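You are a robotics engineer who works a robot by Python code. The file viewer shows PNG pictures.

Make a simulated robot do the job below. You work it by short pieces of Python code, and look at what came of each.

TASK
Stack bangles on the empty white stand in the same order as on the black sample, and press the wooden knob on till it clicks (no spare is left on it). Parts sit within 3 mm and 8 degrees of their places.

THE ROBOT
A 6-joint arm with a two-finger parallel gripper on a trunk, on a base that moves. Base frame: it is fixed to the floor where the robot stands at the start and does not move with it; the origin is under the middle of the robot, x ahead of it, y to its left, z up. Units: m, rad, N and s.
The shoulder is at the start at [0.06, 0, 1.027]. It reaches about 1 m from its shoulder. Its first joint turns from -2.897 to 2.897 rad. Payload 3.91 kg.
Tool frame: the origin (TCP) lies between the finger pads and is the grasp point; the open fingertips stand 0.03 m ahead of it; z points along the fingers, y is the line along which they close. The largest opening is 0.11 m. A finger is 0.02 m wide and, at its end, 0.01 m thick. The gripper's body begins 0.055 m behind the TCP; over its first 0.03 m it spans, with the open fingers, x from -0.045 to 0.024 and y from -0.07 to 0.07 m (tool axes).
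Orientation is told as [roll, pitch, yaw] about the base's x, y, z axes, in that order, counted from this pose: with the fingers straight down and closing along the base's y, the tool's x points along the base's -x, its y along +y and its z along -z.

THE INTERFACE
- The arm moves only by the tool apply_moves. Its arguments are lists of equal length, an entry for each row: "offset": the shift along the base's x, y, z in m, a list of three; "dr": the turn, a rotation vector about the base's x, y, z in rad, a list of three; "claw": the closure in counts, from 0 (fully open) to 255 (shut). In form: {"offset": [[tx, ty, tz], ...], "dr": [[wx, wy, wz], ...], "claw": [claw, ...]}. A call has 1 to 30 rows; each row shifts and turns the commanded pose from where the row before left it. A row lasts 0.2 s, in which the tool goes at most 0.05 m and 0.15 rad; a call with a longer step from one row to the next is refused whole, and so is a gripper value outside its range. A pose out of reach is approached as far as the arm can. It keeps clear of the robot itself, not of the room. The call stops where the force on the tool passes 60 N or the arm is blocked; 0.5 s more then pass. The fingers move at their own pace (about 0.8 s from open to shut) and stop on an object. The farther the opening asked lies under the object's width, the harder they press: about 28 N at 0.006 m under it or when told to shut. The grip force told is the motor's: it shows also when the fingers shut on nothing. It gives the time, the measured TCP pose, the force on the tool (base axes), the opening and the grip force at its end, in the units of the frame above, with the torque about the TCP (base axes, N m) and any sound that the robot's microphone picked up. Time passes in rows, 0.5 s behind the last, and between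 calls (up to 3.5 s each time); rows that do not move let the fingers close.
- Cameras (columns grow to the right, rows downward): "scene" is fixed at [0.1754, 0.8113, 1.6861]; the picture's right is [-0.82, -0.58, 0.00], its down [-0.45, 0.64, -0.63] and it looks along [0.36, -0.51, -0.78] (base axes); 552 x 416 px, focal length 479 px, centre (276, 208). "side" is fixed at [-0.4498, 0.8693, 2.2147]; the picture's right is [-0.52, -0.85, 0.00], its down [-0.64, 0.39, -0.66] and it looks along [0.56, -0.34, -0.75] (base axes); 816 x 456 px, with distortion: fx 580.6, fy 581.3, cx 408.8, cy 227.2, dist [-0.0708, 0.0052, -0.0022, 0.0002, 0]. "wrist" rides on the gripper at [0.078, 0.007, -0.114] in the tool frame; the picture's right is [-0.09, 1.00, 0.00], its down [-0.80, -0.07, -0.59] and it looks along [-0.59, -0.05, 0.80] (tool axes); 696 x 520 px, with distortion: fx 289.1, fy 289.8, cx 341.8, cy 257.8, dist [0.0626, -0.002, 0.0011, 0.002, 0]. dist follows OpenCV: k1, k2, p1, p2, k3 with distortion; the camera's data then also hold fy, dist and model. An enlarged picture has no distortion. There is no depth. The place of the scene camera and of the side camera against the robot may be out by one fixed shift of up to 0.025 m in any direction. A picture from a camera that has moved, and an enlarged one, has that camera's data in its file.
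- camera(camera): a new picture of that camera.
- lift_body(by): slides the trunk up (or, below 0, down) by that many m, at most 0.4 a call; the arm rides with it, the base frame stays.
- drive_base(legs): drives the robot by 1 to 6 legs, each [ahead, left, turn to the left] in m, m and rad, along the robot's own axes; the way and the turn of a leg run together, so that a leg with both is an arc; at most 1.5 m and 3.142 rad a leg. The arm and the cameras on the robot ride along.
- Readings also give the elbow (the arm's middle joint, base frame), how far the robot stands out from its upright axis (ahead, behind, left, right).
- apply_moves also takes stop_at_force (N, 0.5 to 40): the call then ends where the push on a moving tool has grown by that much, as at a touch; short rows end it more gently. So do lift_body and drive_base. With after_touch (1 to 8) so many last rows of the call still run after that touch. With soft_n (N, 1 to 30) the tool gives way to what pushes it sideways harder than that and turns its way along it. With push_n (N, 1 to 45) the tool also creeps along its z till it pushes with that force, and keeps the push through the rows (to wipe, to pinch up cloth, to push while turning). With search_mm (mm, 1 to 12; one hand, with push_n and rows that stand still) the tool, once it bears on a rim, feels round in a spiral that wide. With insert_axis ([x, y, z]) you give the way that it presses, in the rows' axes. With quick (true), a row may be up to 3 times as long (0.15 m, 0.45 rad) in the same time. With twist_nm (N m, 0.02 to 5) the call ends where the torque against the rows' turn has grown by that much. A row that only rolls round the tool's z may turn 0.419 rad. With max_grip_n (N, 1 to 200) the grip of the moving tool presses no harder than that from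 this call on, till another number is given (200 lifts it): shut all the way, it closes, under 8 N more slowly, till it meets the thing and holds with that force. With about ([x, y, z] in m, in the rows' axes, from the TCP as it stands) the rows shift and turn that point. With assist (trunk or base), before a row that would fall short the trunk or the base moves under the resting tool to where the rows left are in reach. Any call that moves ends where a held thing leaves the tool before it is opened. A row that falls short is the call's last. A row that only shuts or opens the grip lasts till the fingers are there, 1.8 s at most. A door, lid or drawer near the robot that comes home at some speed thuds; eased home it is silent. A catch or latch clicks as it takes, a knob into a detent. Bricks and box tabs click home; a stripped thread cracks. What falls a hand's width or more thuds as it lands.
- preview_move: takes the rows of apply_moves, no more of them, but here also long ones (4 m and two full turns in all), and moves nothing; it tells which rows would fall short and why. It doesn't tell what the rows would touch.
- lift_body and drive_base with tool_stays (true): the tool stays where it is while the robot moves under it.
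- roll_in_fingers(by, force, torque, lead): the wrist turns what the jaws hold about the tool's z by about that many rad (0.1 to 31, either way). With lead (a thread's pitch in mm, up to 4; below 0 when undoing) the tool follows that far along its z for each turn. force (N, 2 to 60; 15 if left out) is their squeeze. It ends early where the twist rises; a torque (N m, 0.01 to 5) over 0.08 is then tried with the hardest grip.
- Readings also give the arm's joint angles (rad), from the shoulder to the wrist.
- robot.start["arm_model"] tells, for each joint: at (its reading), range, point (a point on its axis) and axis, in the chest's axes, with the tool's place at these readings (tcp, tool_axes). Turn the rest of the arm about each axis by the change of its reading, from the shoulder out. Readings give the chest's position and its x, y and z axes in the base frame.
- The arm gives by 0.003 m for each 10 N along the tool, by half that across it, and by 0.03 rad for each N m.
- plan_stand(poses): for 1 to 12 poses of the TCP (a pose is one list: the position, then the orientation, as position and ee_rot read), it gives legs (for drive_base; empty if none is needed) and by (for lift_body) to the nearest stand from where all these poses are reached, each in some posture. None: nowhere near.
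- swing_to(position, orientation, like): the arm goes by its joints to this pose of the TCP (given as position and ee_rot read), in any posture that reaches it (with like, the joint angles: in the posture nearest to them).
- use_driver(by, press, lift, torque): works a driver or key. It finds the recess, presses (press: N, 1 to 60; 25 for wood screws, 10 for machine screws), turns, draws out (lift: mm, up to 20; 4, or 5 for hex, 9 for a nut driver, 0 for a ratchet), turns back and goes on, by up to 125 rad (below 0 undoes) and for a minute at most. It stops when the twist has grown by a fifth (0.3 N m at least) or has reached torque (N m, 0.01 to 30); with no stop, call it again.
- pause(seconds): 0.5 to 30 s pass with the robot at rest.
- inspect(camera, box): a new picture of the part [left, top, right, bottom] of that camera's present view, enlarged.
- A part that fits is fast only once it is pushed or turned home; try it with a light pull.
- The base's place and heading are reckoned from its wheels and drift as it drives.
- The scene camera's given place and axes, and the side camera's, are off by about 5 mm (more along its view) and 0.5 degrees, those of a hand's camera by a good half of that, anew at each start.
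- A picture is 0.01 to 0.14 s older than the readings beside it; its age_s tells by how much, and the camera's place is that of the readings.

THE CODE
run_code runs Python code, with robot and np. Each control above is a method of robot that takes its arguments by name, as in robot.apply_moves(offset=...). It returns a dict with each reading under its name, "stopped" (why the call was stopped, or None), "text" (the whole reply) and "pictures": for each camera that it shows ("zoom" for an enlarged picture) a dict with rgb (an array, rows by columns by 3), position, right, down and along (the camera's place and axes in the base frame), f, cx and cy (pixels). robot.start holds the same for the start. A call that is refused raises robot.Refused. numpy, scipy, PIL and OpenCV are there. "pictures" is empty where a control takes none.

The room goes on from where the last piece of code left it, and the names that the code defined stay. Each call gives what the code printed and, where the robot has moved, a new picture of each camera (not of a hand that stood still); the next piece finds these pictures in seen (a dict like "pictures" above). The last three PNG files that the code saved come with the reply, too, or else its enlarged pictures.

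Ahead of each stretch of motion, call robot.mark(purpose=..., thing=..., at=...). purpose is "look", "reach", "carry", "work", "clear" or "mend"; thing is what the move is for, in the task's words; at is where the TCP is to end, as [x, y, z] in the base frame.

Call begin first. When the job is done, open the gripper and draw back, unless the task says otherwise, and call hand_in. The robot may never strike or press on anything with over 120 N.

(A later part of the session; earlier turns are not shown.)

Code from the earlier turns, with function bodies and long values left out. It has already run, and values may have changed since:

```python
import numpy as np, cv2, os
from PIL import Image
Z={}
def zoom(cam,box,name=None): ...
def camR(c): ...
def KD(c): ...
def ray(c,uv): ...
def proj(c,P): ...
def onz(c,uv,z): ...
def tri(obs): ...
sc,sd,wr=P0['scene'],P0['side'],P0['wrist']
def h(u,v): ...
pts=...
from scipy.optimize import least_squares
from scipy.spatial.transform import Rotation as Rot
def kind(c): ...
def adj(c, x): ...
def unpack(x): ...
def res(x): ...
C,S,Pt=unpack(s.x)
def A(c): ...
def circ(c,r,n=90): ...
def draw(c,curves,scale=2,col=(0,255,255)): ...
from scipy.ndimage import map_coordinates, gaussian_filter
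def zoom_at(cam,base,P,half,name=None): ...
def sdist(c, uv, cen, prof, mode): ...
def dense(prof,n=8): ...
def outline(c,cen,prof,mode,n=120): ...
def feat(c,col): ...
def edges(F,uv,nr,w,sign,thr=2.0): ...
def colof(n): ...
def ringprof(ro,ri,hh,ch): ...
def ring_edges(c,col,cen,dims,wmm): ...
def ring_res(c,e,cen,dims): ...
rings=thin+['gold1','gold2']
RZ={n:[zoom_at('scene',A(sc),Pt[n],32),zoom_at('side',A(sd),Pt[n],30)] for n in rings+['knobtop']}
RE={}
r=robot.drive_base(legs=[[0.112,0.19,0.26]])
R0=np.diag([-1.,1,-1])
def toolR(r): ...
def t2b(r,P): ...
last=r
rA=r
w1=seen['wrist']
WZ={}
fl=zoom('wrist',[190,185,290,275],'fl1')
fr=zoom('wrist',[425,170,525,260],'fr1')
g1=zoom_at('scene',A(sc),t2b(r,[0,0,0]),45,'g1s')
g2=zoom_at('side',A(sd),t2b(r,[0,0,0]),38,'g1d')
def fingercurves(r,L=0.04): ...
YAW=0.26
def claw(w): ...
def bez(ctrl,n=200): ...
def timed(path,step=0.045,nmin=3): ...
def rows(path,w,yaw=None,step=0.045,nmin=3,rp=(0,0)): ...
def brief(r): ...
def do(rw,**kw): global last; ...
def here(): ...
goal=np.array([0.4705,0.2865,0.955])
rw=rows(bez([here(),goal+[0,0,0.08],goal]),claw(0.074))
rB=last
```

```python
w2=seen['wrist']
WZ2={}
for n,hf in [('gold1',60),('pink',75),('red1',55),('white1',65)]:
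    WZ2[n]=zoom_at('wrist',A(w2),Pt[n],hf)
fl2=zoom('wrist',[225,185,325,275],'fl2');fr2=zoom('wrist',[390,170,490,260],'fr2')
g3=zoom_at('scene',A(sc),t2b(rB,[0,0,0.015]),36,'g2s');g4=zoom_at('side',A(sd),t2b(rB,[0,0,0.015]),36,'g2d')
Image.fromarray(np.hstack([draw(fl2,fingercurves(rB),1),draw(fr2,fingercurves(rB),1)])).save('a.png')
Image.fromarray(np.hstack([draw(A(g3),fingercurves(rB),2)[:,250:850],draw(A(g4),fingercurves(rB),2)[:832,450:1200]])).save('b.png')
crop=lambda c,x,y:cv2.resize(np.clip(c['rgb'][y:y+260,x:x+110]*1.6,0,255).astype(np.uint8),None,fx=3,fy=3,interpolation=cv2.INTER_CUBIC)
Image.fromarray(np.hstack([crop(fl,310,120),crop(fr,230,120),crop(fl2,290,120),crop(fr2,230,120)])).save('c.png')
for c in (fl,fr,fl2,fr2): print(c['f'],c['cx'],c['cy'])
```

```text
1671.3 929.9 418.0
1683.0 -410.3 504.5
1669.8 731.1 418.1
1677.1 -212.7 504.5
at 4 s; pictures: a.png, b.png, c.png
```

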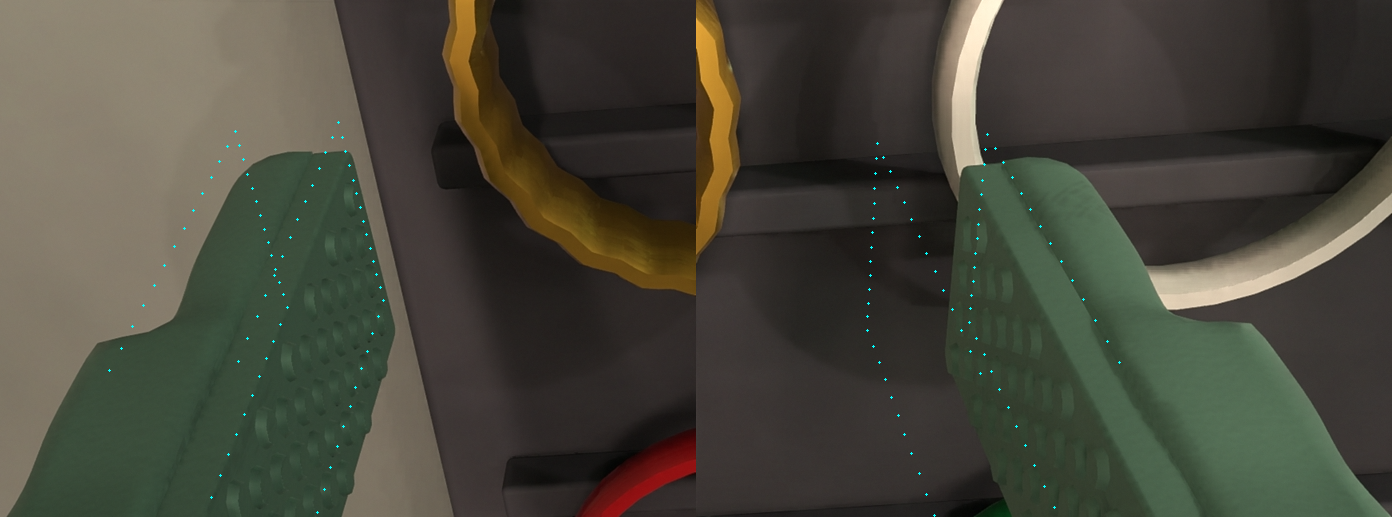

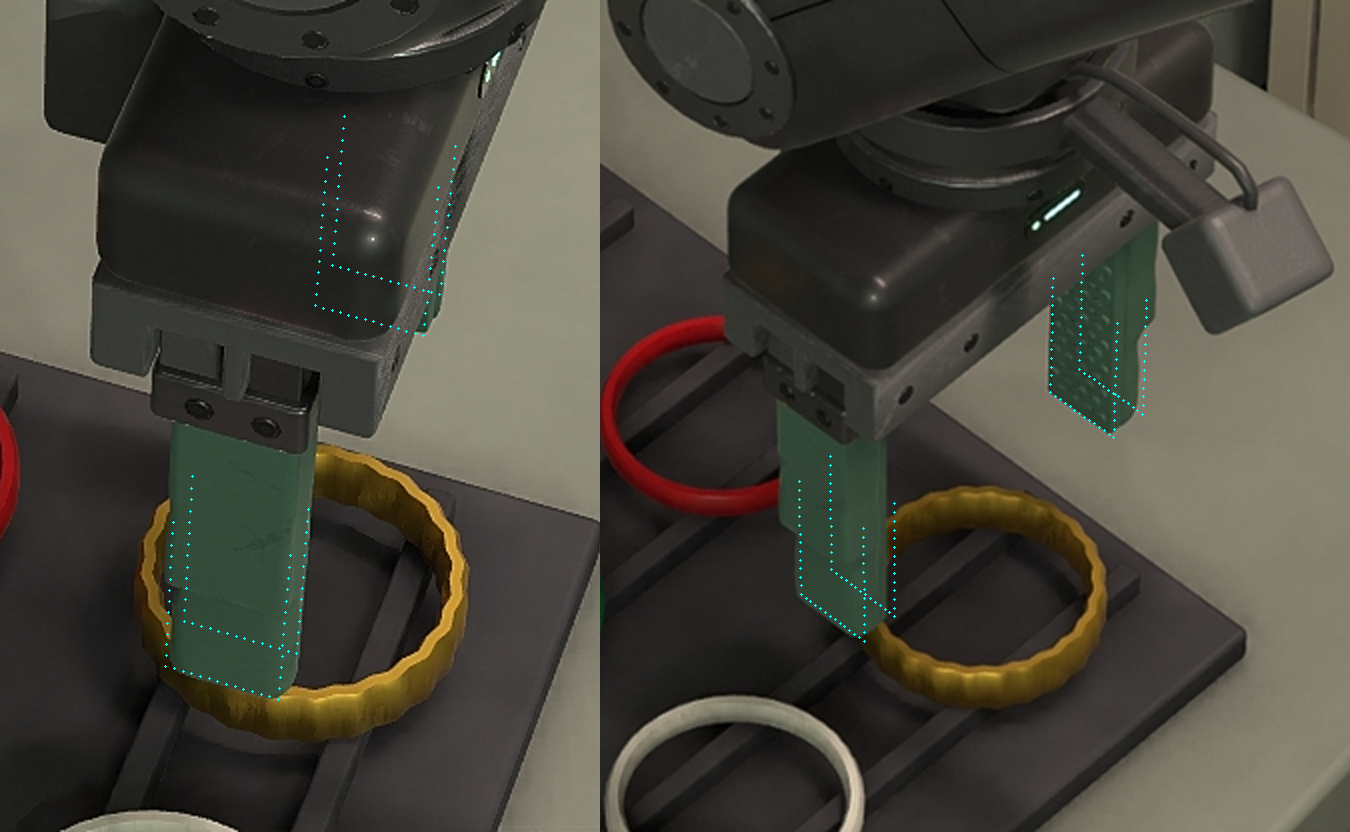

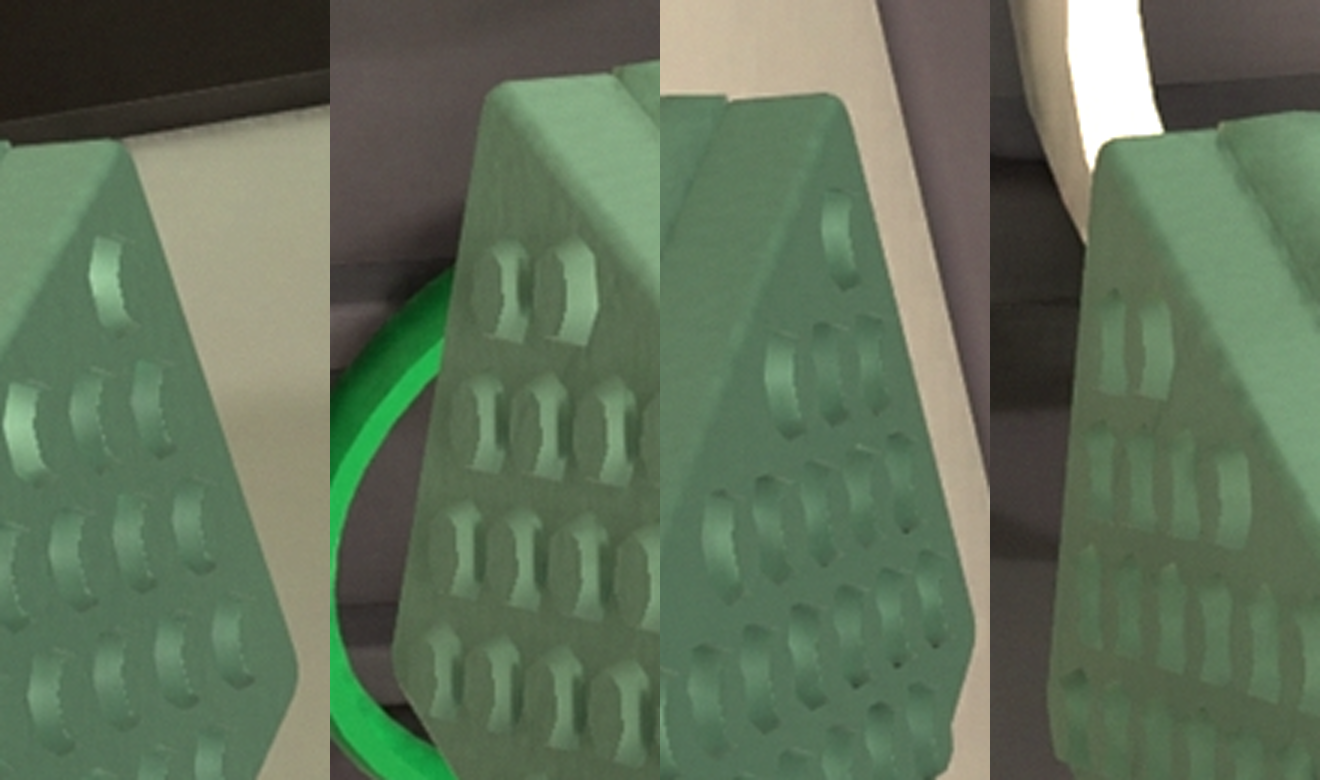

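```python
def adj(c,x):
    R=camR(c); U,_,V=np.linalg.svd(R); R=U@V
    R2=Rot.from_rotvec(x[3:6]).as_matrix()@R
    o=dict(c); o['position']=c['position']+x[:3]@R; o['right'],o['down'],o['along']=R2
    if len(x)>6:
        o['f']=c['f']*(1+x[6])
        if 'fy' in c:o['fy']=c['fy']*(1+x[6])
    return o
DT=[0.0295,0.0262,0.006,0.0005];DG=[0.0294,0.026,0.012,0.0006]
def fit_ring(c,n,cen,ws=(5,2,1)):
    d=DG if 'gold' in n else DT;x=np.array(cen,float)
    for wmm in ws:
        e=ring_edges(c,colof(n),x,d,wmm)
        s=least_squares(lambda x:ring_res(c,e,x,d)*1e3,x,x_scale=.001,loss='cauchy',f_scale=.3);x=s.x
    return x,e,float(np.median(np.abs(s.fun)))
OBS=[]  # camera, kind, view, ring, edges
for n in rings:
    for c,e in zip(RZ[n],RE[n]):
        if n in('gold2','white1'): e=fit_ring(A(c),n,Pt[n],(2,1))[1]
        OBS.append((c,kind(c),None,n,e))
for vi,W_ in enumerate((WZ,WZ2)):
    for n,c in W_.items():
        if n=='knobtop':continue
        x,e,m=fit_ring(A(c),n,Pt[n]);print(vi,n,np.round((x-Pt[n])*1e3,1),len(e[0]),len(e[1]),round(m,2))
        OBS.append((c,'wrist',vi,n,e))
FW=[(fl,(352,166),1,-1,.1101),(fl,(410,346),-1,-1,.1101),(fr,(282.3,147.7),1,1,.1101),(fr,(250.3,341.7),-1,1,.1101),
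    (fl2,(351,150),1,-1,.0739),(fl2,(395.7,331.7),-1,-1,.0739),(fr2,(266,167.3),1,1,.0739),(fr2,(248.7,355),-1,1,.0739)]
FF=[(g2,h(940,419),rA,-1,-1,0),(g2,h(1006,452),rA,1,-1,0),(g1,h(674,377),rA,1,-1,0),(g1,h(398,735),rA,-1,1,.008),(g1,h(498,757),rA,1,1,.008),
    (g4,h(899,391),rB,-1,-1,0),(g4,h(963,435),rB,1,-1,0),(g4,h(647,594),rB,-1,1,.008),(g4,h(713,640),rB,1,1,.008),(g3,h(419,668),rB,-1,1,.008),(g3,h(533,699),rB,1,1,.008)]
def unp(x):
    d={'scene':x[0:7],'side':x[7:14],'wrist':x[14:21],'v':x[21:33].reshape(2,6),'z':x[33],'DT':np.r_[x[34:37],.0005],'DG':np.r_[x[37:40],.0006],'hw':x[40],'po':x[41]}
    d['xy']={n:x[42+2*i:44+2*i] for i,n in enumerate(rings)};return d
def res(x,fs):
    d=unp(x);r=[]
    for c,k,vi,n,e in OBS:
        cc=adj(c,d[k]+(np.r_[d['v'][vi],0] if vi is not None else 0));dm=d['DG'] if 'gold' in n else d['DT']
        q=ring_res(cc,e,np.r_[d['xy'][n],d['z']+dm[2]/2],dm)/0.0003
        r.append(np.sign(q)*np.sqrt(np.log1p(q*q))*0.4)
    for c,uv,sx,sy,w in FW:
        rr=rA if w>.1 else rB
        r.append((proj(adj(c,d['wrist']),t2b(rr,[sx*d['hw'],sy*(w/2+d['po']),0.03]))[0]-uv)/2.5)
    for c,uv,rr,sx,sy,o in FF:
        r.append((proj(adj(c,d[kind(c)]),t2b(rr,[sx*d['hw'],sy*(rr['gripper_width']/2+d['po']+o),0.03]))[0]-uv)/2.5)
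    for k in('scene','side'): r.append(d[k]/np.array([.015,.015,.02,.008,.008,.008,fs]))
    r.append(d['wrist']/np.array([.004,.004,.007,.005,.005,.005,fs]))
    r.append((d['v']/np.array([.0004]*3+[.001]*3)).ravel())
    return np.concatenate(r)
x0=np.r_[C['scene'][:6],0,C['side'][:6],0,C['wrist'][:6],0,np.zeros(12),0.884,DT[:3],DG[:3],0.01,0.001,np.concatenate([Pt[n][:2] for n in rings])]
for fs in (1e-5,0.015):
    s=least_squares(res,x0,x_scale=0.001,args=(fs,),max_nfev=25);d=unp(s.x);x0=s.x
    print('fs',fs,'cost',s.cost)
    for k in d:
        if k!='xy':print(k,np.round(np.array(d[k])*1e3,2))
    print({n:np.round(v*1e3,1).tolist() for n,v in d['xy'].items()})
    print(np.round(s.fun[-69:-33],1))
    sg=np.sqrt(np.diag(np.linalg.inv(s.jac.T@s.jac)));print('sig z',sg[33],'wrist',sg[14:21])
```

```text
0 gold1 [-1.3  3.   2.7] 111 115 0.21
0 white1 [-0.1  1.2  3. ] 112 113 0.09
0 pink [0.1 1.1 2.9] 116 119 0.05
0 red1 [-0.8  1.   2.9] 120 117 0.08
0 green2 [-0.1  0.7  2.8] 119 118 0.11
0 gold2 [-0.3  2.5  1.3] 117 118 0.19
0 blue2 [0.2 1.1 1.9] 113 116 0.05
0 yellow1 [-0.   1.2  1.6] 110 109 0.08
1 gold1 [-0.6  1.5  2.9] 120 118 0.2
1 pink [0.7 0.4 0.6] 120 120 0.12
1 red1 [0.1 0.  0.9] 113 119 0.09
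1 white1 [0.6 0.2 1.1] 108 107 0.09
fs 1e-05 cost 180.91950957957746
scene [-8.34 -2.04 16.39 -8.49  0.41 -7.57 -0.  ]
side [-6.36  1.25 12.06 -0.67  2.62 -1.43 -0.  ]
wrist [-4.24 -4.06  9.5   0.89  0.61  1.13  0.  ]
v [[-0.38 -0.16  0.49 -0.11  0.87  0.74]
 [ 0.63  0.33 -0.32  0.37 -1.28 -0.52]]
z 879.34
DT [29.61 26.23  5.82  0.5 ]
DG [29.33 25.95 11.85  0.6 ]
hw 9.7
po 0.91
{'red1': [555.1, 303.1], 'green1': [616.6, 403.4], 'green2': [534.6, 382.1], 'white1': [452.5, 360.9], 'blue1': [596.2, 482.5], 'pink': [432.2, 439.9], 'yellow1': [575.8, 561.7], 'blue2': [493.8, 540.4], 'green3': [411.7, 519.1], 'yellow2': [555.4, 640.7], 'white2': [473.3, 619.4], 'red2': [391.3, 598.2], 'gold1': [473.0, 281.7], 'gold2': [514.1, 461.2]}
[-0.7 -0.7 -0.6 -0.3 -0.7 -0.3  0.6  0.3  0.7 -0.2  0.6 -0.1  0.8  1.2
 -0.4 -0.7 -1.2  0.4 -0.   0.6  0.2 -0.  -0.2  0.3 -0.1  0.1 -0.6  0.
  0.4 -0.1 -0.4 -0.2  0.3 -0.2 -0.4 -0.1]
sig z 0.000572307244294196 wrist [0.0002 0.0002 0.0006 0.0011 0.0013 0.0013 0.    ]
fs 0.015 cost 179.4654596044806
scene [-7.9  -2.34 20.75 -8.26  0.98 -7.53 -4.97]
side [-5.35  1.5  19.08 -0.84  3.27 -1.47 -4.03]
wrist [-4.32 -4.18  9.01  1.73  0.15  1.18  2.67]
v [[-0.41 -0.27  0.35 -0.23  0.72  0.74]
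 [ 0.65  0.35 -0.21  0.42 -1.15 -0.46]]
z 879.32
DT [29.6  26.23  5.82  0.5 ]
DG [29.33 25.95 11.85  0.6 ]
hw 9.71
po 0.93
{'red1': [555.2, 303.1], 'green1': [616.7, 403.5], 'green2': [534.7, 382.2], 'white1': [452.6, 360.9], 'blue1': [596.3, 482.5], 'pink': [432.2, 439.9], 'yellow1': [575.8, 561.7], 'blue2': [493.8, 540.3], 'green3': [411.8, 519.0], 'yellow2': [555.5, 640.7], 'white2': [473.3, 619.3], 'red2': [391.4, 598.0], 'gold1': [473.1, 281.8], 'gold2': [514.2, 461.2]}
[-0.7 -0.7 -0.6 -0.2 -0.8 -0.2  0.7  0.3  0.7 -0.2  0.7 -0.1  0.8  1.2
 -0.4 -0.7 -1.1  0.4  0.1  0.6  0.2  0.  -0.1  0.4 -0.   0.1 -0.5  0.
  0.4 -0.1 -0.4 -0.2  0.4 -0.2 -0.3 -0. ]
sig z 0.0005746983807698575 wrist [0.0002 0.0002 0.0008 0.0013 0.0015 0.0013 0.0026]
at 4 s; pictures: none, as the robot has not moved
```

```python
C={k:d[k].copy() for k in('scene','side','wrist')};XY={n:v.copy() for n,v in d['xy'].items()};ZR=d['z'];DT=d['DT'].copy();DG=d['DG'].copy()
print('gold1 from wrist',fit_ring(A(WZ2['gold1']),'gold1',np.r_[XY['gold1'],ZR+.006])[0])
for n in('pin','knobtop','sampletop','c1','c2','tablecorner'): print(n,tri([(A(c),uv) for c,uv in pts[n]]))
def cat(*rs): return {k:sum((r[k] for r in rs),[]) for k in('offset','dr','claw')}
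def still(w,n=1): return dict(offset=[[0,0,0]]*n,dr=[[0,0,0]]*n,claw=[w]*n)
goal=np.array([0.4731,0.2815,0.9125])
robot.mark(purpose='reach',thing='gold bangle',at=goal.tolist())
do(cat(rows(bez([here(),goal+[0,0,0.03],goal+[0,0,0.02],goal]),claw(0.074),step=0.016),still(claw(0.074)),still(255,2)),max_grip_n=8);rC=last
z=zoom('wrist',[250,145,450,295],'held1')
def b2t(r,P): return (np.array(P)-np.array(r['position']))@toolR(r)
x,e,m=fit_ring(A(z),'gold1',np.r_[XY['gold1'],ZR+.006],(3,1.5,1));print(x,b2t(last,x),m)
z2=zoom_at('side',A(sd),t2b(last,[0,0,0.015]),36)
```

```text
gold1 from wrist [0.4728 0.2809 0.8852]
pin (array([0.8313, 0.3074, 0.9967]), [0.0002, 0.0002])
knobtop (array([0.638 , 0.3235, 0.9047]), [0.0007, 0.0006, 0.0003])
sampletop (array([0.7676, 0.5279, 1.0108]), [0.0007, 0.0007])
c1 (array([0.6922, 0.2912, 0.8675]), [0.0005, 0.0005, 0.0007])
c2 (array([0.4427, 0.225 , 0.8663]), [0.0006, 0.0018, 0.0018])
tablecorner (array([0.4603, 0.0706, 0.8553]), [0.0015, 0.0008, 0.0017])
{'time_s': 7.7, 'position': [0.4721, 0.2801, 0.9128], 'ee_rot': [-0.001, 0.005, 0.261], 'contact_force': [0.7, -0.8, -0.2], 'wrist_torque': [0.0, -0.03, -0.07], 'gripper_width': 0.059, 'finger_force': 7.3, 'elbow': [0.28, 0.2741, 1.4321], 'chest position': [0.0873, 0.2024, 1.0266], 'stopped': None}
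  >> mean force: [-0.01, 0.05, 0.2]
  >> joints allow a turn about the tool's z of: [2.793, -3.142]
[0.473  0.2806 0.8852] [-0.0012  0.0003  0.0276] 0.19787627049277015
at 8 s; pictures: scene, wrist, side, 073_zoom.png, 074_zoom.png
```

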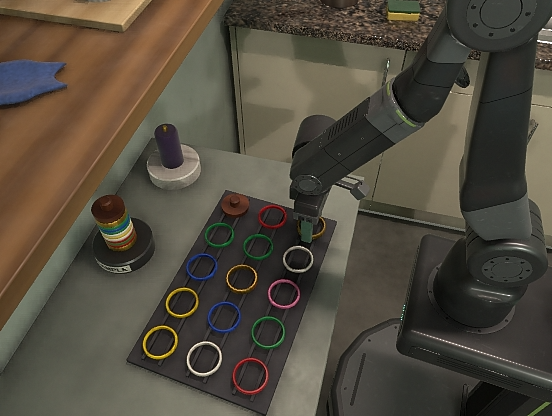

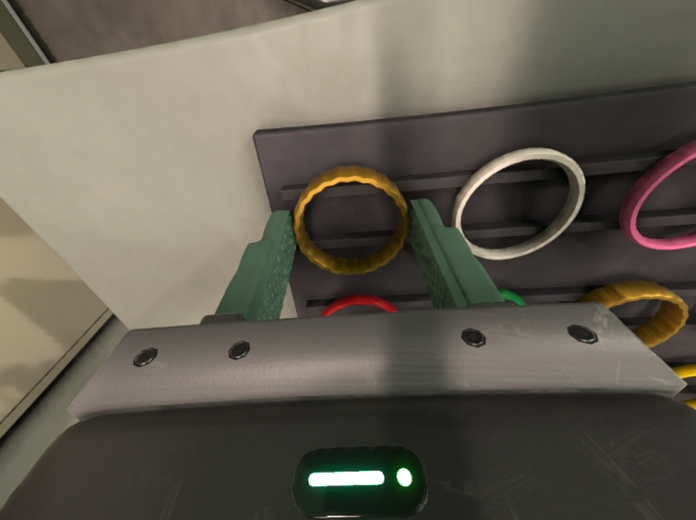

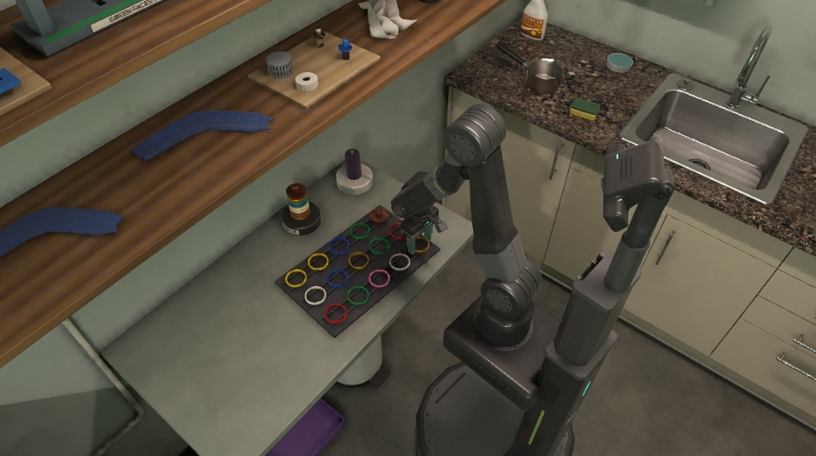

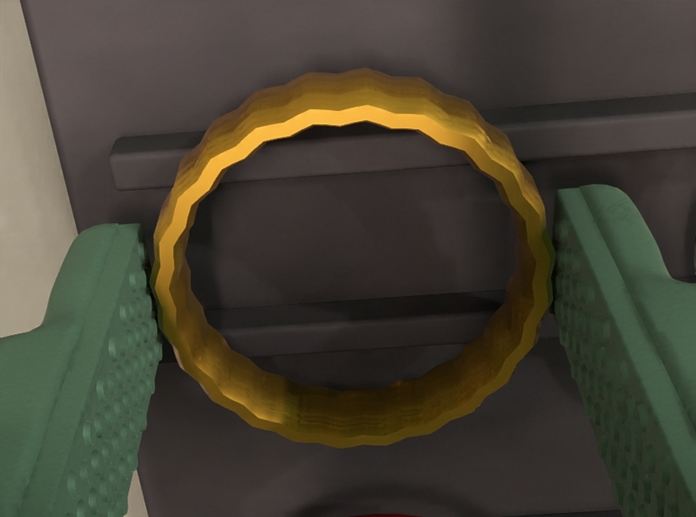

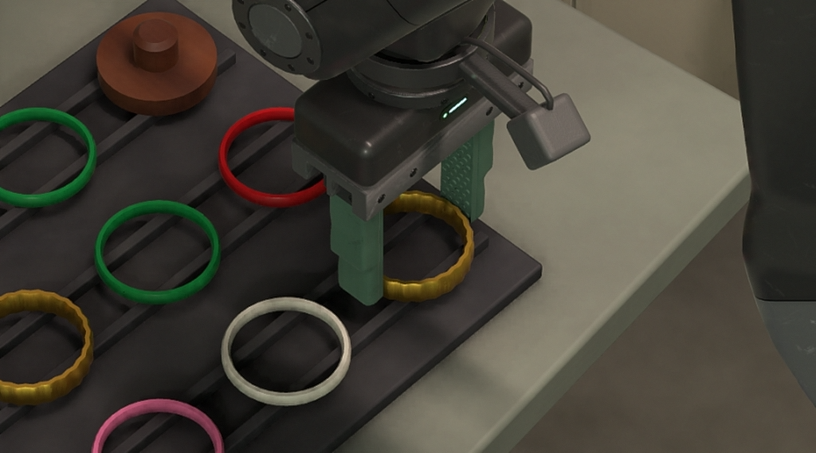

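```python
PIN=np.array([0.8313,0.3074,0.9967])
def carry_path(a,b):
    a=np.array(a);b=np.array(b);top=b[2]+0.022
    return bez([a,[a[0],a[1],a[2]+0.07],[*(a[:2]*0.6+b[:2]*0.4),top+0.01],[*(a[:2]*0.05+b[:2]*0.95),top],b])
def post_clear(path,below=0.034):
    m=np.linalg.norm(path[:,:2]-PIN[:2],axis=1)<0.075
    return (path[m,2]-below-PIN[2]).min()
goal=np.array([0.8302,0.3068,1.041])
path=carry_path(here(),goal);print(post_clear(path),path[:,2].max())
rw=rows(path,255,step=0.042)
pv=robot.preview_move(**rw)['text'];print(pv,len(rw['claw']))
if 'every row' in pv:
    robot.mark(purpose='carry',thing='gold bangle',at=[0.8302,0.3068,0.945])
    do(rw);rD=last
    wz=zoom('wrist',[250,120,450,290],'hov1')
    s1=zoom_at('scene',A(sc),PIN-[0,0,0.02],36,'hov1s');s2=zoom_at('side',A(sd),PIN-[0,0,0.02],36,'hov1d')
```

```text
0.010299999999999865 1.0538028743440395
every row is in reach 13
{'time_s': 10.7, 'position': [0.833, 0.3057, 1.0413], 'ee_rot': [0.004, -0.001, 0.263], 'contact_force': [-0.2, -0.4, -0.1], 'wrist_torque': [0.02, -0.01, -0.01], 'gripper_width': 0.059, 'finger_force': 7.7, 'elbow': [0.4678, 0.2883, 1.3077], 'chest position': [0.0891, 0.2026, 1.0271], 'stopped': None}
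  >> joints allow a turn about the tool's z of: [2.967, -2.967]
at 11 s; pictures: scene, wrist, side, 078_zoom.png, 079_zoom.png, 080_zoom.png
```

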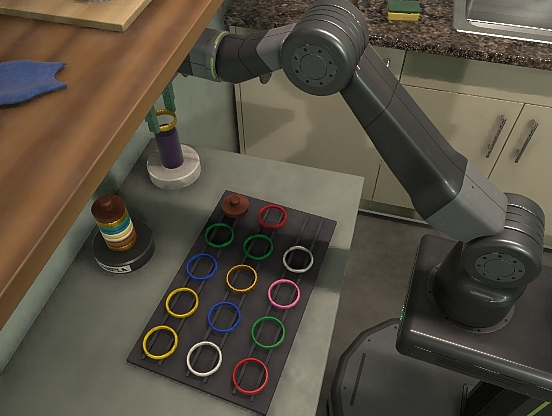

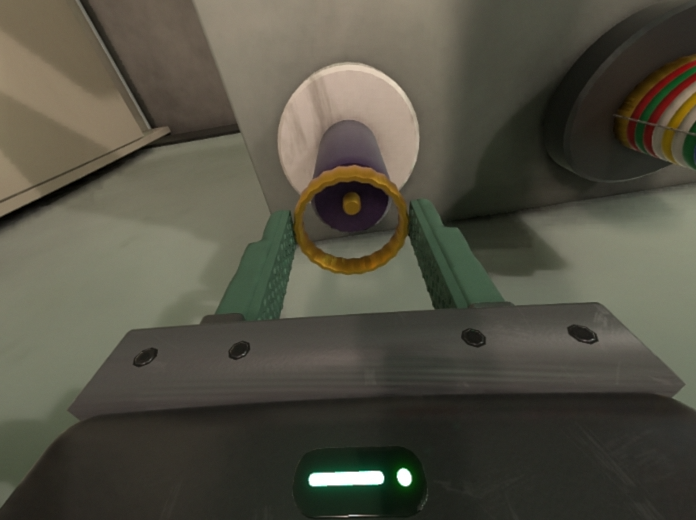

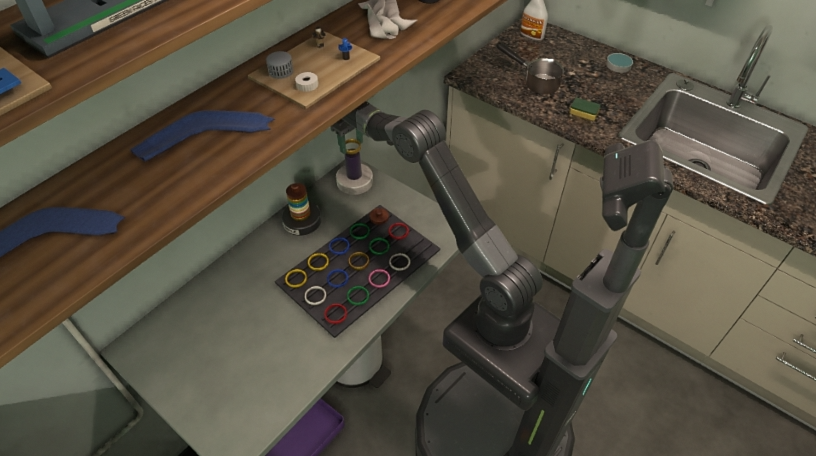

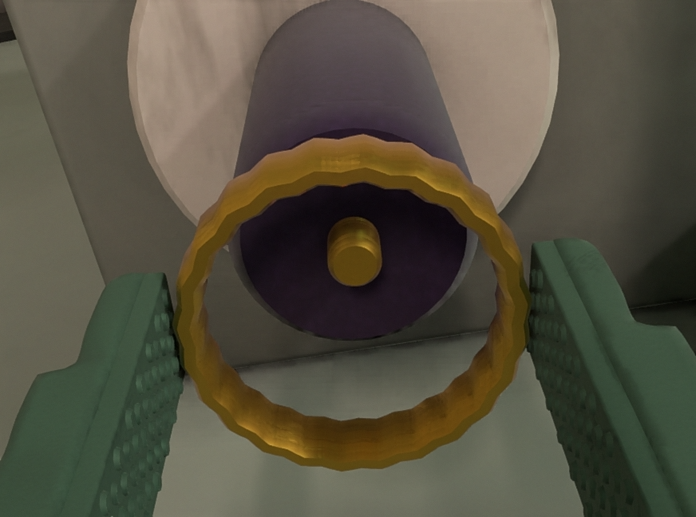

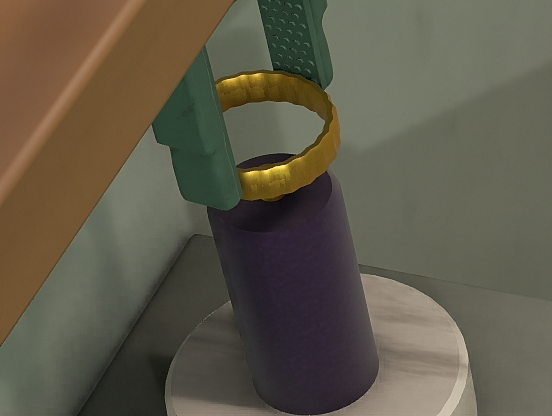

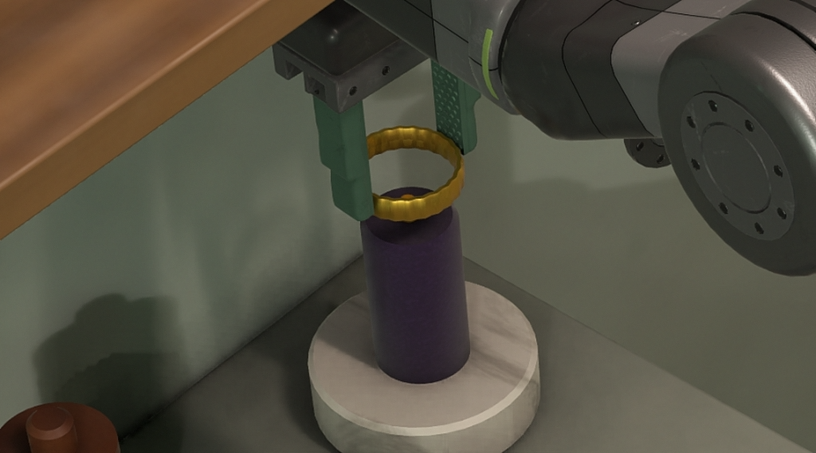

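```python
q=robot.camera(camera='wrist');print(q['text'],q.keys())
print(wz['position'],seen['wrist']['position'],rD['pictures'].keys())
wf=zoom('wrist',[230,50,470,290],'hov1full');wp=zoom('wrist',[300,160,400,245],'hov1pin')
print(wf['position'])
def feat(c,col):
    im=c['rgb'].astype(float);R,G,B=im[...,0],im[...,1],im[...,2]
    f={'red':lambda:R-G,'green':lambda:G-R,'blue':lambda:B-R,'yellow':lambda:(R+G)/2-B,'gold':lambda:100*(R-B)/(R+B+20),'pink':lambda:R-G,'white':lambda:(R+G+B)/3,'knob':lambda:150*(R-G)/(R+G+20),'purple':lambda:200*(B-G)/(B+G+20)}[col]()
    return gaussian_filter(f,0.8)
# shape: post radius, top radius, post height, taper length, pin radius, pin height, base radius, base height
def standprofs(s):
    rp,rt,hp,lt,rpin,hpin,rb,hb=s
    return {'post':dense([(rp,-hp),(rp,-lt),(rt,0)],14),'pin':dense([(rpin,0),(rpin,hpin-.001),(rpin-.001,hpin)],8),'base':dense([(rb,-hp-hb),(rb,-hp-.002),(rb-.002,-hp)],8)}
def stand_edges(c,cen,s,wmm,parts):
    pf=standprofs(s);w=max(2,wmm*1e-3*c['f']/np.linalg.norm(c['position']-cen));o={}
    for k in parts:
        F=feat(c,{'post':'purple','pin':'gold','base':'white'}[k])
        o[k]=edges(F,*outline(c,cen,pf[k],'out',60 if k=='pin' else 140),w,-1,thr=1.5)
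    return o
def stand_res(c,e,cen,s):
    pf=standprofs(s);return np.concatenate([sdist(c,e[k],cen,pf[k],'out') for k in e if len(e[k])])
def show_edges(c,es,scale=2,gain=1.3):
    im=cv2.resize(np.clip(c['rgb']*float(gain),0,255).astype(np.uint8),None,fx=scale,fy=scale,interpolation=cv2.INTER_CUBIC)
    for e in es:
        for p in (e+.5)*scale-.5: cv2.circle(im,(int(round(p[0])),int(round(p[1]))),1,(0,255,255),-1)
    return im
p3=tri([(A(Z['stand_scene']),(220,82)),(A(Z['stand_side']),(387,110)),(A(wz),(355,267))]);print(p3)
views=[(A(Z['stand_scene']),('post','pin','base')),(A(Z['stand_side']),('post','pin','base')),(A(wf),('post','pin','base'))]
shape=np.array([0.0252,0.0225,0.092,0.008,0.005,0.01,0.06,0.032])
cw=onz(A(wz),[(355,267)],p3[0][2])[0]
cens=[PIN-[0,0,.01],PIN-[0,0,.01],cw-[0,0,.01]]
for wmm in (3,1.5,1):
    es=[stand_edges(c,cn,shape,wmm,pp) for (c,pp),cn in zip(views,cens)]
    f=lambda x:np.r_[np.concatenate([stand_res(c,e,x[3*i:3*i+3],x[9:]) for i,((c,pp),e) in enumerate(zip(views,es))])*1e3,(x[0:3]-x[6:9])*150,(x[3:6]-x[6:9])*150]
    s=least_squares(f,np.r_[np.concatenate(cens),shape],x_scale=.001,loss='cauchy',f_scale=.3);cens=s.x[:9].reshape(3,3);shape=s.x[9:]
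print(cens*1e3,shape*1e3,np.median(abs(s.fun)))
Image.fromarray(show_edges(views[0][0],es[0].values())).save('a.png');Image.fromarray(show_edges(views[2][0],es[2].values())).save('b.png')
for c in (wz,wf,s1,s2):
    x,e,m=fit_ring(A(c),'gold1',t2b(rD,[-0.0012,0.0003,0.0276]),(3,1.5,1));print(x*1e3,b2t(rD,x)*1e3,m)
```

```text
taken dict_keys(['stopped', 'text', 'taken', 'pictures'])
[0.7552 0.292  1.1556] [0.7552 0.292  1.1556] dict_keys([])
[0.7552 0.292  1.1556]
(array([0.8313, 0.3073, 0.9965]), [0.0002, 0.0003, 0.0002])
[[831.0671 307.854  986.8854]
 [830.9975 308.0439 987.0775]
 [830.7564 306.8535 986.394 ]] [24.5863 21.7376 93.4762 10.5417  5.1807 10.8684 59.7079 31.2799] 0.13912681633337226
[ 831.9388  306.0533 1013.6732] [ 0.9605  0.5065 27.6281] 0.22979375128916008
[ 832.1332  306.0774 1013.4044] [ 0.7668  0.4782 27.8969] 0.2425932346386099
[ 827.2255  311.604  1019.13  ] [ 4.0632  7.1136 22.1946] 0.2268415327624559
[ 823.7668  311.0804 1021.7992] [ 7.5364  7.5178 19.5235] 0.20187153613128103
at 11 s; pictures: a.png, b.png
```

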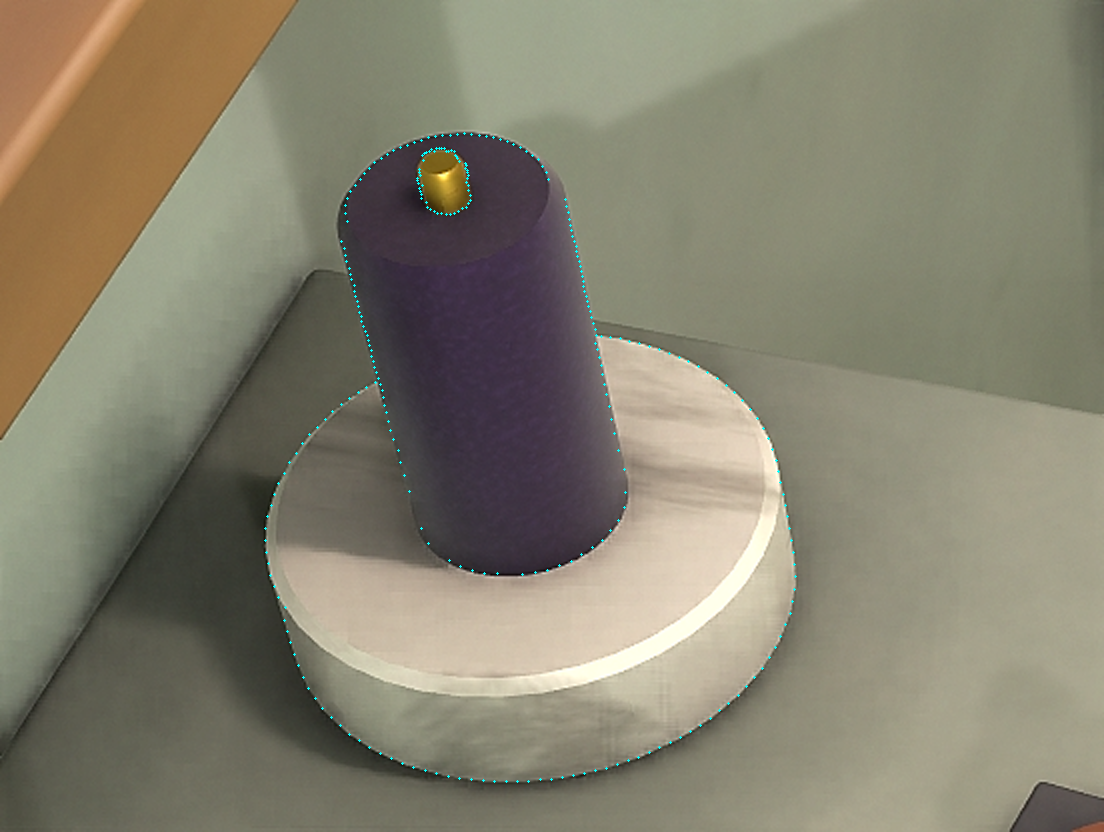

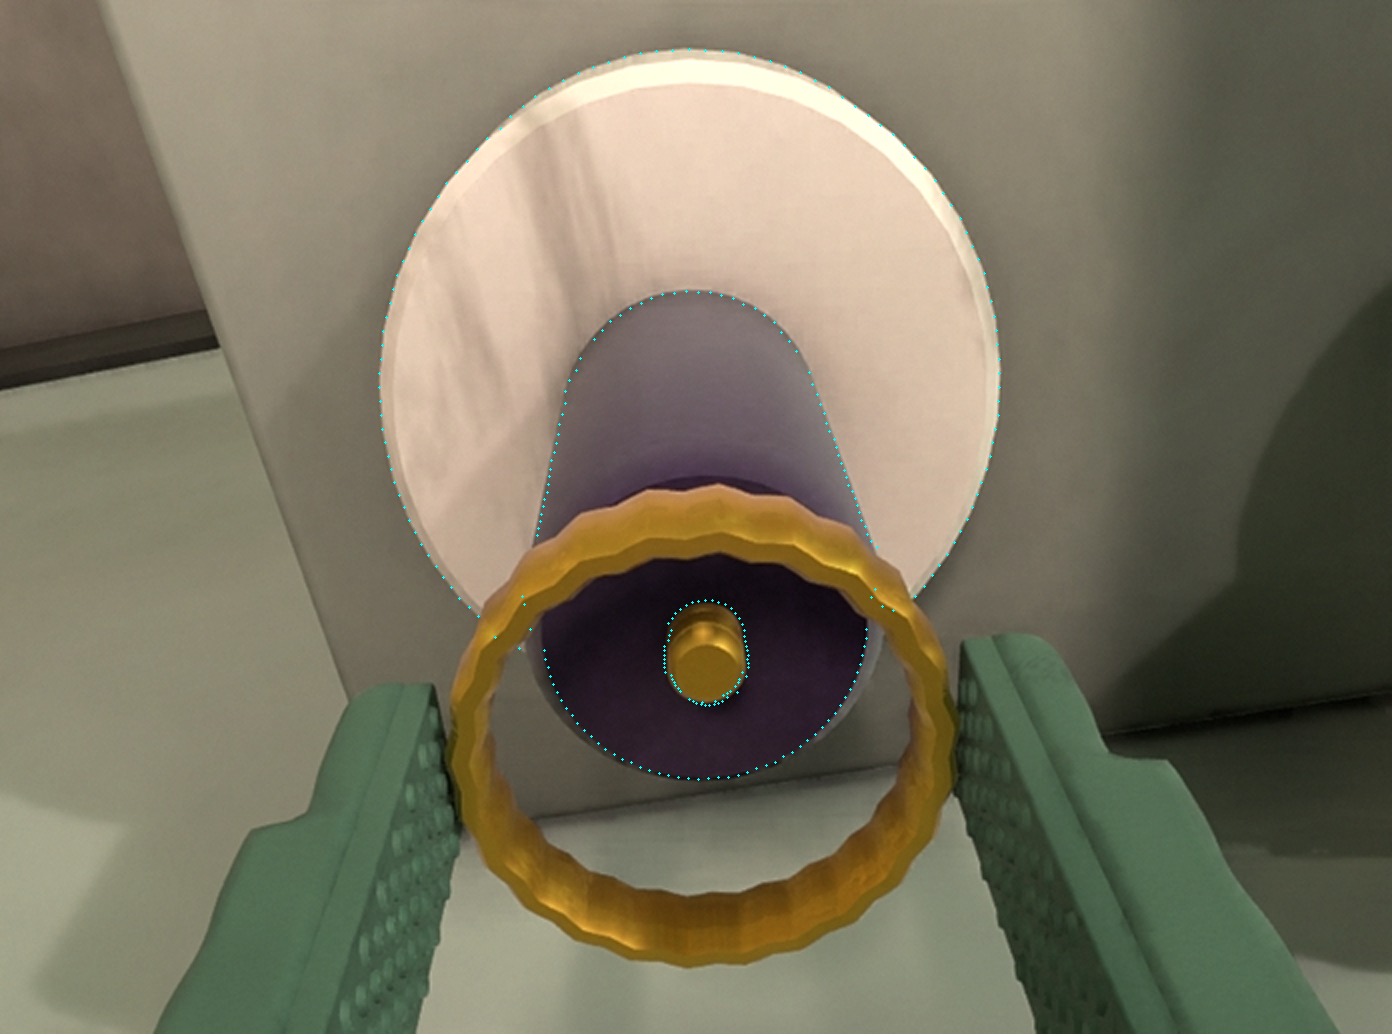

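```python
def orth(R): U,_,V=np.linalg.svd(R);return U@V
_Rt=toolR(robot.start);CAM_P=(wr['position']-np.array(robot.start['position']))@_Rt;CAM_R=orth(camR(wr))@_Rt
def pose_of(c):
    Rt=orth(camR(c)).T@CAM_R
    return {'position':c['position']-Rt@CAM_P,'ee_rot':Rot.from_matrix(Rt@R0).as_euler('xyz')}
print(pose_of(w1),pose_of(w2),pose_of(Z['held1']),pose_of(wz))
POST=np.array([0.83076,0.30685,0.9864]);SHAPE=shape.copy()
def fit_post(c,cen,parts=('post','pin','base'),ws=(3,1.2)):
    x=np.array(cen,float)
    for wmm in ws:
        e=stand_edges(c,x,SHAPE,wmm,parts)
        s=least_squares(lambda x:stand_res(c,e,x,SHAPE)*1e3,x,x_scale=.001,loss='cauchy',f_scale=.25);x=s.x
    return x,e,float(np.median(np.abs(s.fun)))
def look(n,held,parts=('post','pin','base'),box=[215,45,485,300]):
    c=zoom('wrist',box);ps=pose_of(c)
    x,e,m=fit_ring(A(c),n,t2b(ps,held),(2.5,1))
    p,e2,m2=fit_post(A(c),POST,parts)
    print('tcp',np.round(ps['position']*1e3,1),ps['ee_rot'],'held',np.round(b2t(ps,x)*1e3,1),round(m,2),'post',np.round(p*1e3,1),round(m2,2),'post-ring',np.round((p-x)*1e3,1))
    return ps,x,p,c
robot.mark(purpose='carry',thing='gold bangle',at=[0.8308,0.3061,0.9445])
do(rows(bez([[0,0,0],[-0.0011,0.0006,-0.008],[-0.0011,0.0006,-0.023]]),255,step=0.012))
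ps,x,p,c=look('gold1',[0,0.0005,0.0277])
```

```text
{'position': array([0.5241, 0.2089, 1.1357]), 'ee_rot': array([0.0004, 0.0005, 0.2593])} {'position': array([0.4704, 0.2865, 0.9544]), 'ee_rot': array([-0.0011,  0.002 ,  0.2597])} {'position': array([0.4727, 0.2802, 0.9126]), 'ee_rot': array([-0.0024,  0.0037,  0.2601])} {'position': array([0.8316, 0.3055, 1.0412]), 'ee_rot': array([0.0025, 0.0016, 0.2598])}
{'time_s': 11.8, 'position': [0.8308, 0.3075, 1.0188], 'ee_rot': [-0.002, -0.003, 0.261], 'contact_force': [0.9, -1.2, -0.3], 'wrist_torque': [0.01, 0.03, 0.03], 'gripper_width': 0.059, 'finger_force': 7.1, 'elbow': [0.4651, 0.2905, 1.3047], 'chest position': [0.0891, 0.2026, 1.0271], 'stopped': None}
  >> joints allow a turn about the tool's z of: [2.967, -2.967]
tcp [ 831.4  306.7 1017.7] [-0.0055 -0.0034  0.2607] held [-0.8  0.3 27.8] 0.25 post [833.3 307.  986.9] 0.18 post-ring [ 1.1 -0.1 -3.1]
at 12 s; pictures: scene, wrist, side, 086_zoom.png
```

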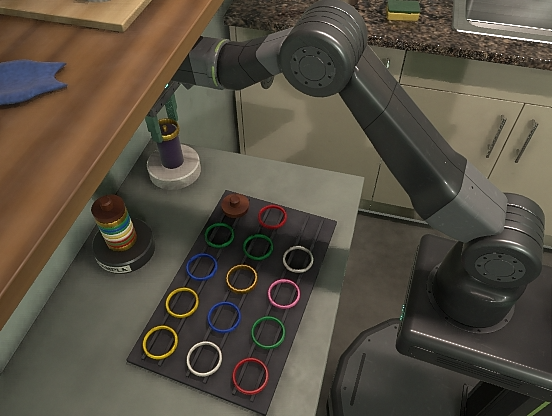

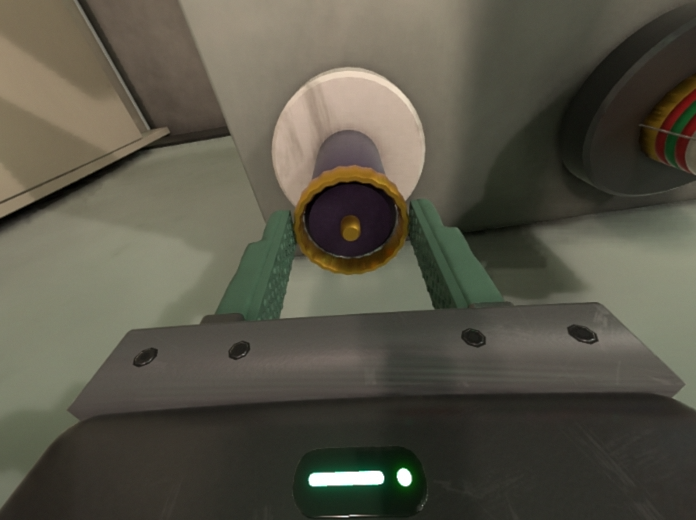

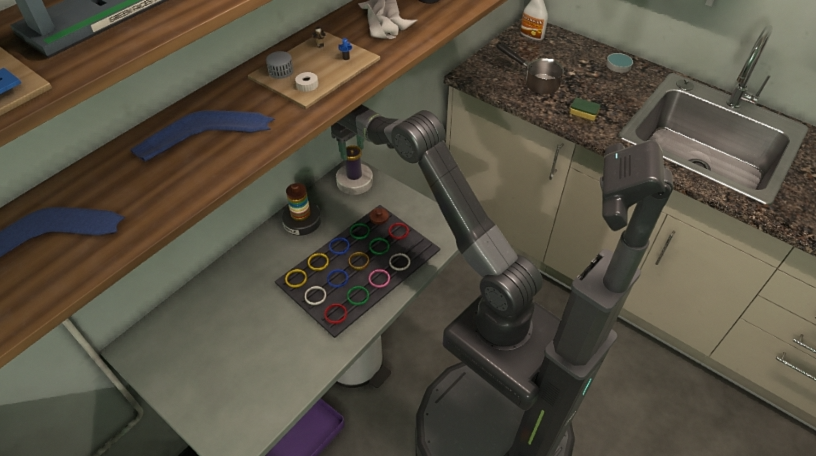

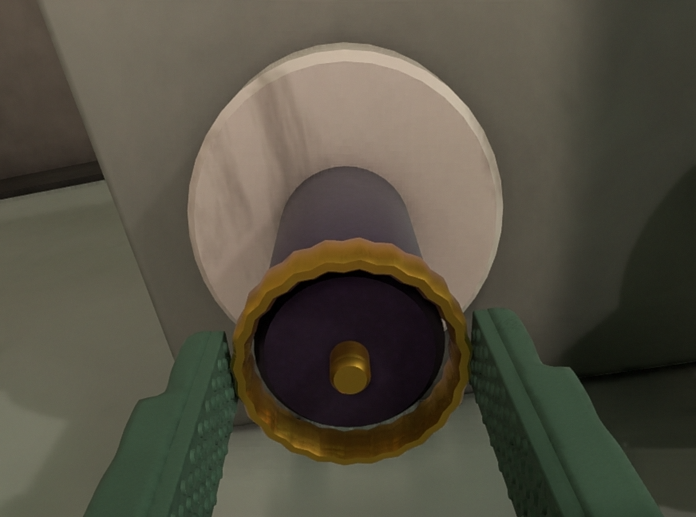

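```python
def top_edges(c,cen,wmm):
    w=max(2,wmm*1e-3*c['f']/np.linalg.norm(c['position']-cen))
    im=c['rgb'].astype(float);F=gaussian_filter(im[...,0]+im[...,1]-2*im[...,2],0.8)
    pf=PINPROF
    return edges(feat(c,'purple'),*outline(c,cen,TOPPROF,'out',100),w,-1,thr=1.0),edges(F,*outline(c,cen,pf,'out',60),w,-1,thr=1.5)
PINPROF=dense([(.005,0),(.005,.009),(.004,.010)],8);TOPPROF=np.array([(0.0219,0.)])
def fit_top(c,cen,zs=0.0005):
    x=np.array(cen,float)
    for wmm in (3.5,1.5,0.8):
        e=top_edges(c,x,wmm)
        s=least_squares(lambda x:np.r_[sdist(c,e[0],x,TOPPROF,'out')*1e3,sdist(c,e[1],x,PINPROF,'out')*1e3,np.full(30,(x[2]-cen[2])/zs*0.1)],x,x_scale=.001,loss='cauchy',f_scale=.3);x=s.x
    return x,e,float(np.median(np.abs(s.fun)))
c=zoom('wrist',[275,155,430,285]);ps=pose_of(c);print(ps)
x,e,m=fit_ring(A(c),'gold1',t2b(ps,[-.0008,.0003,.0278]),(2,1))
for zs in(1,0.0005):
    p,e2,m2=fit_top(A(c),POST,zs);print(x*1e3,p*1e3,(p-x)*1e3,m2)
Image.fromarray(show_edges(A(c),list(e)+list(e2))).save('a.png')
s1=zoom_at('scene',A(sc),PIN-[0,0,0.02],36)
cur=[circ(np.r_[cens[0][:2],x[2]+0.0005+dz],0.0292,60) for dz in(-.006,.006)]
Image.fromarray(draw(A(s1),cur)).save('b.png')
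```

```text
{'position': array([0.8314, 0.3067, 1.0177]), 'ee_rot': array([-0.0055, -0.0034,  0.2607])}
[831.9326 307.0838 990.351 ] [827.9976 305.6207 995.9652] [-3.9349 -1.4631  5.6142] 0.20747932414424616
[831.9326 307.0838 990.351 ] [832.8325 307.0407 987.355 ] [ 0.9    -0.0431 -2.996 ] 0.06315509954103737
at 12 s; pictures: a.png, b.png
```

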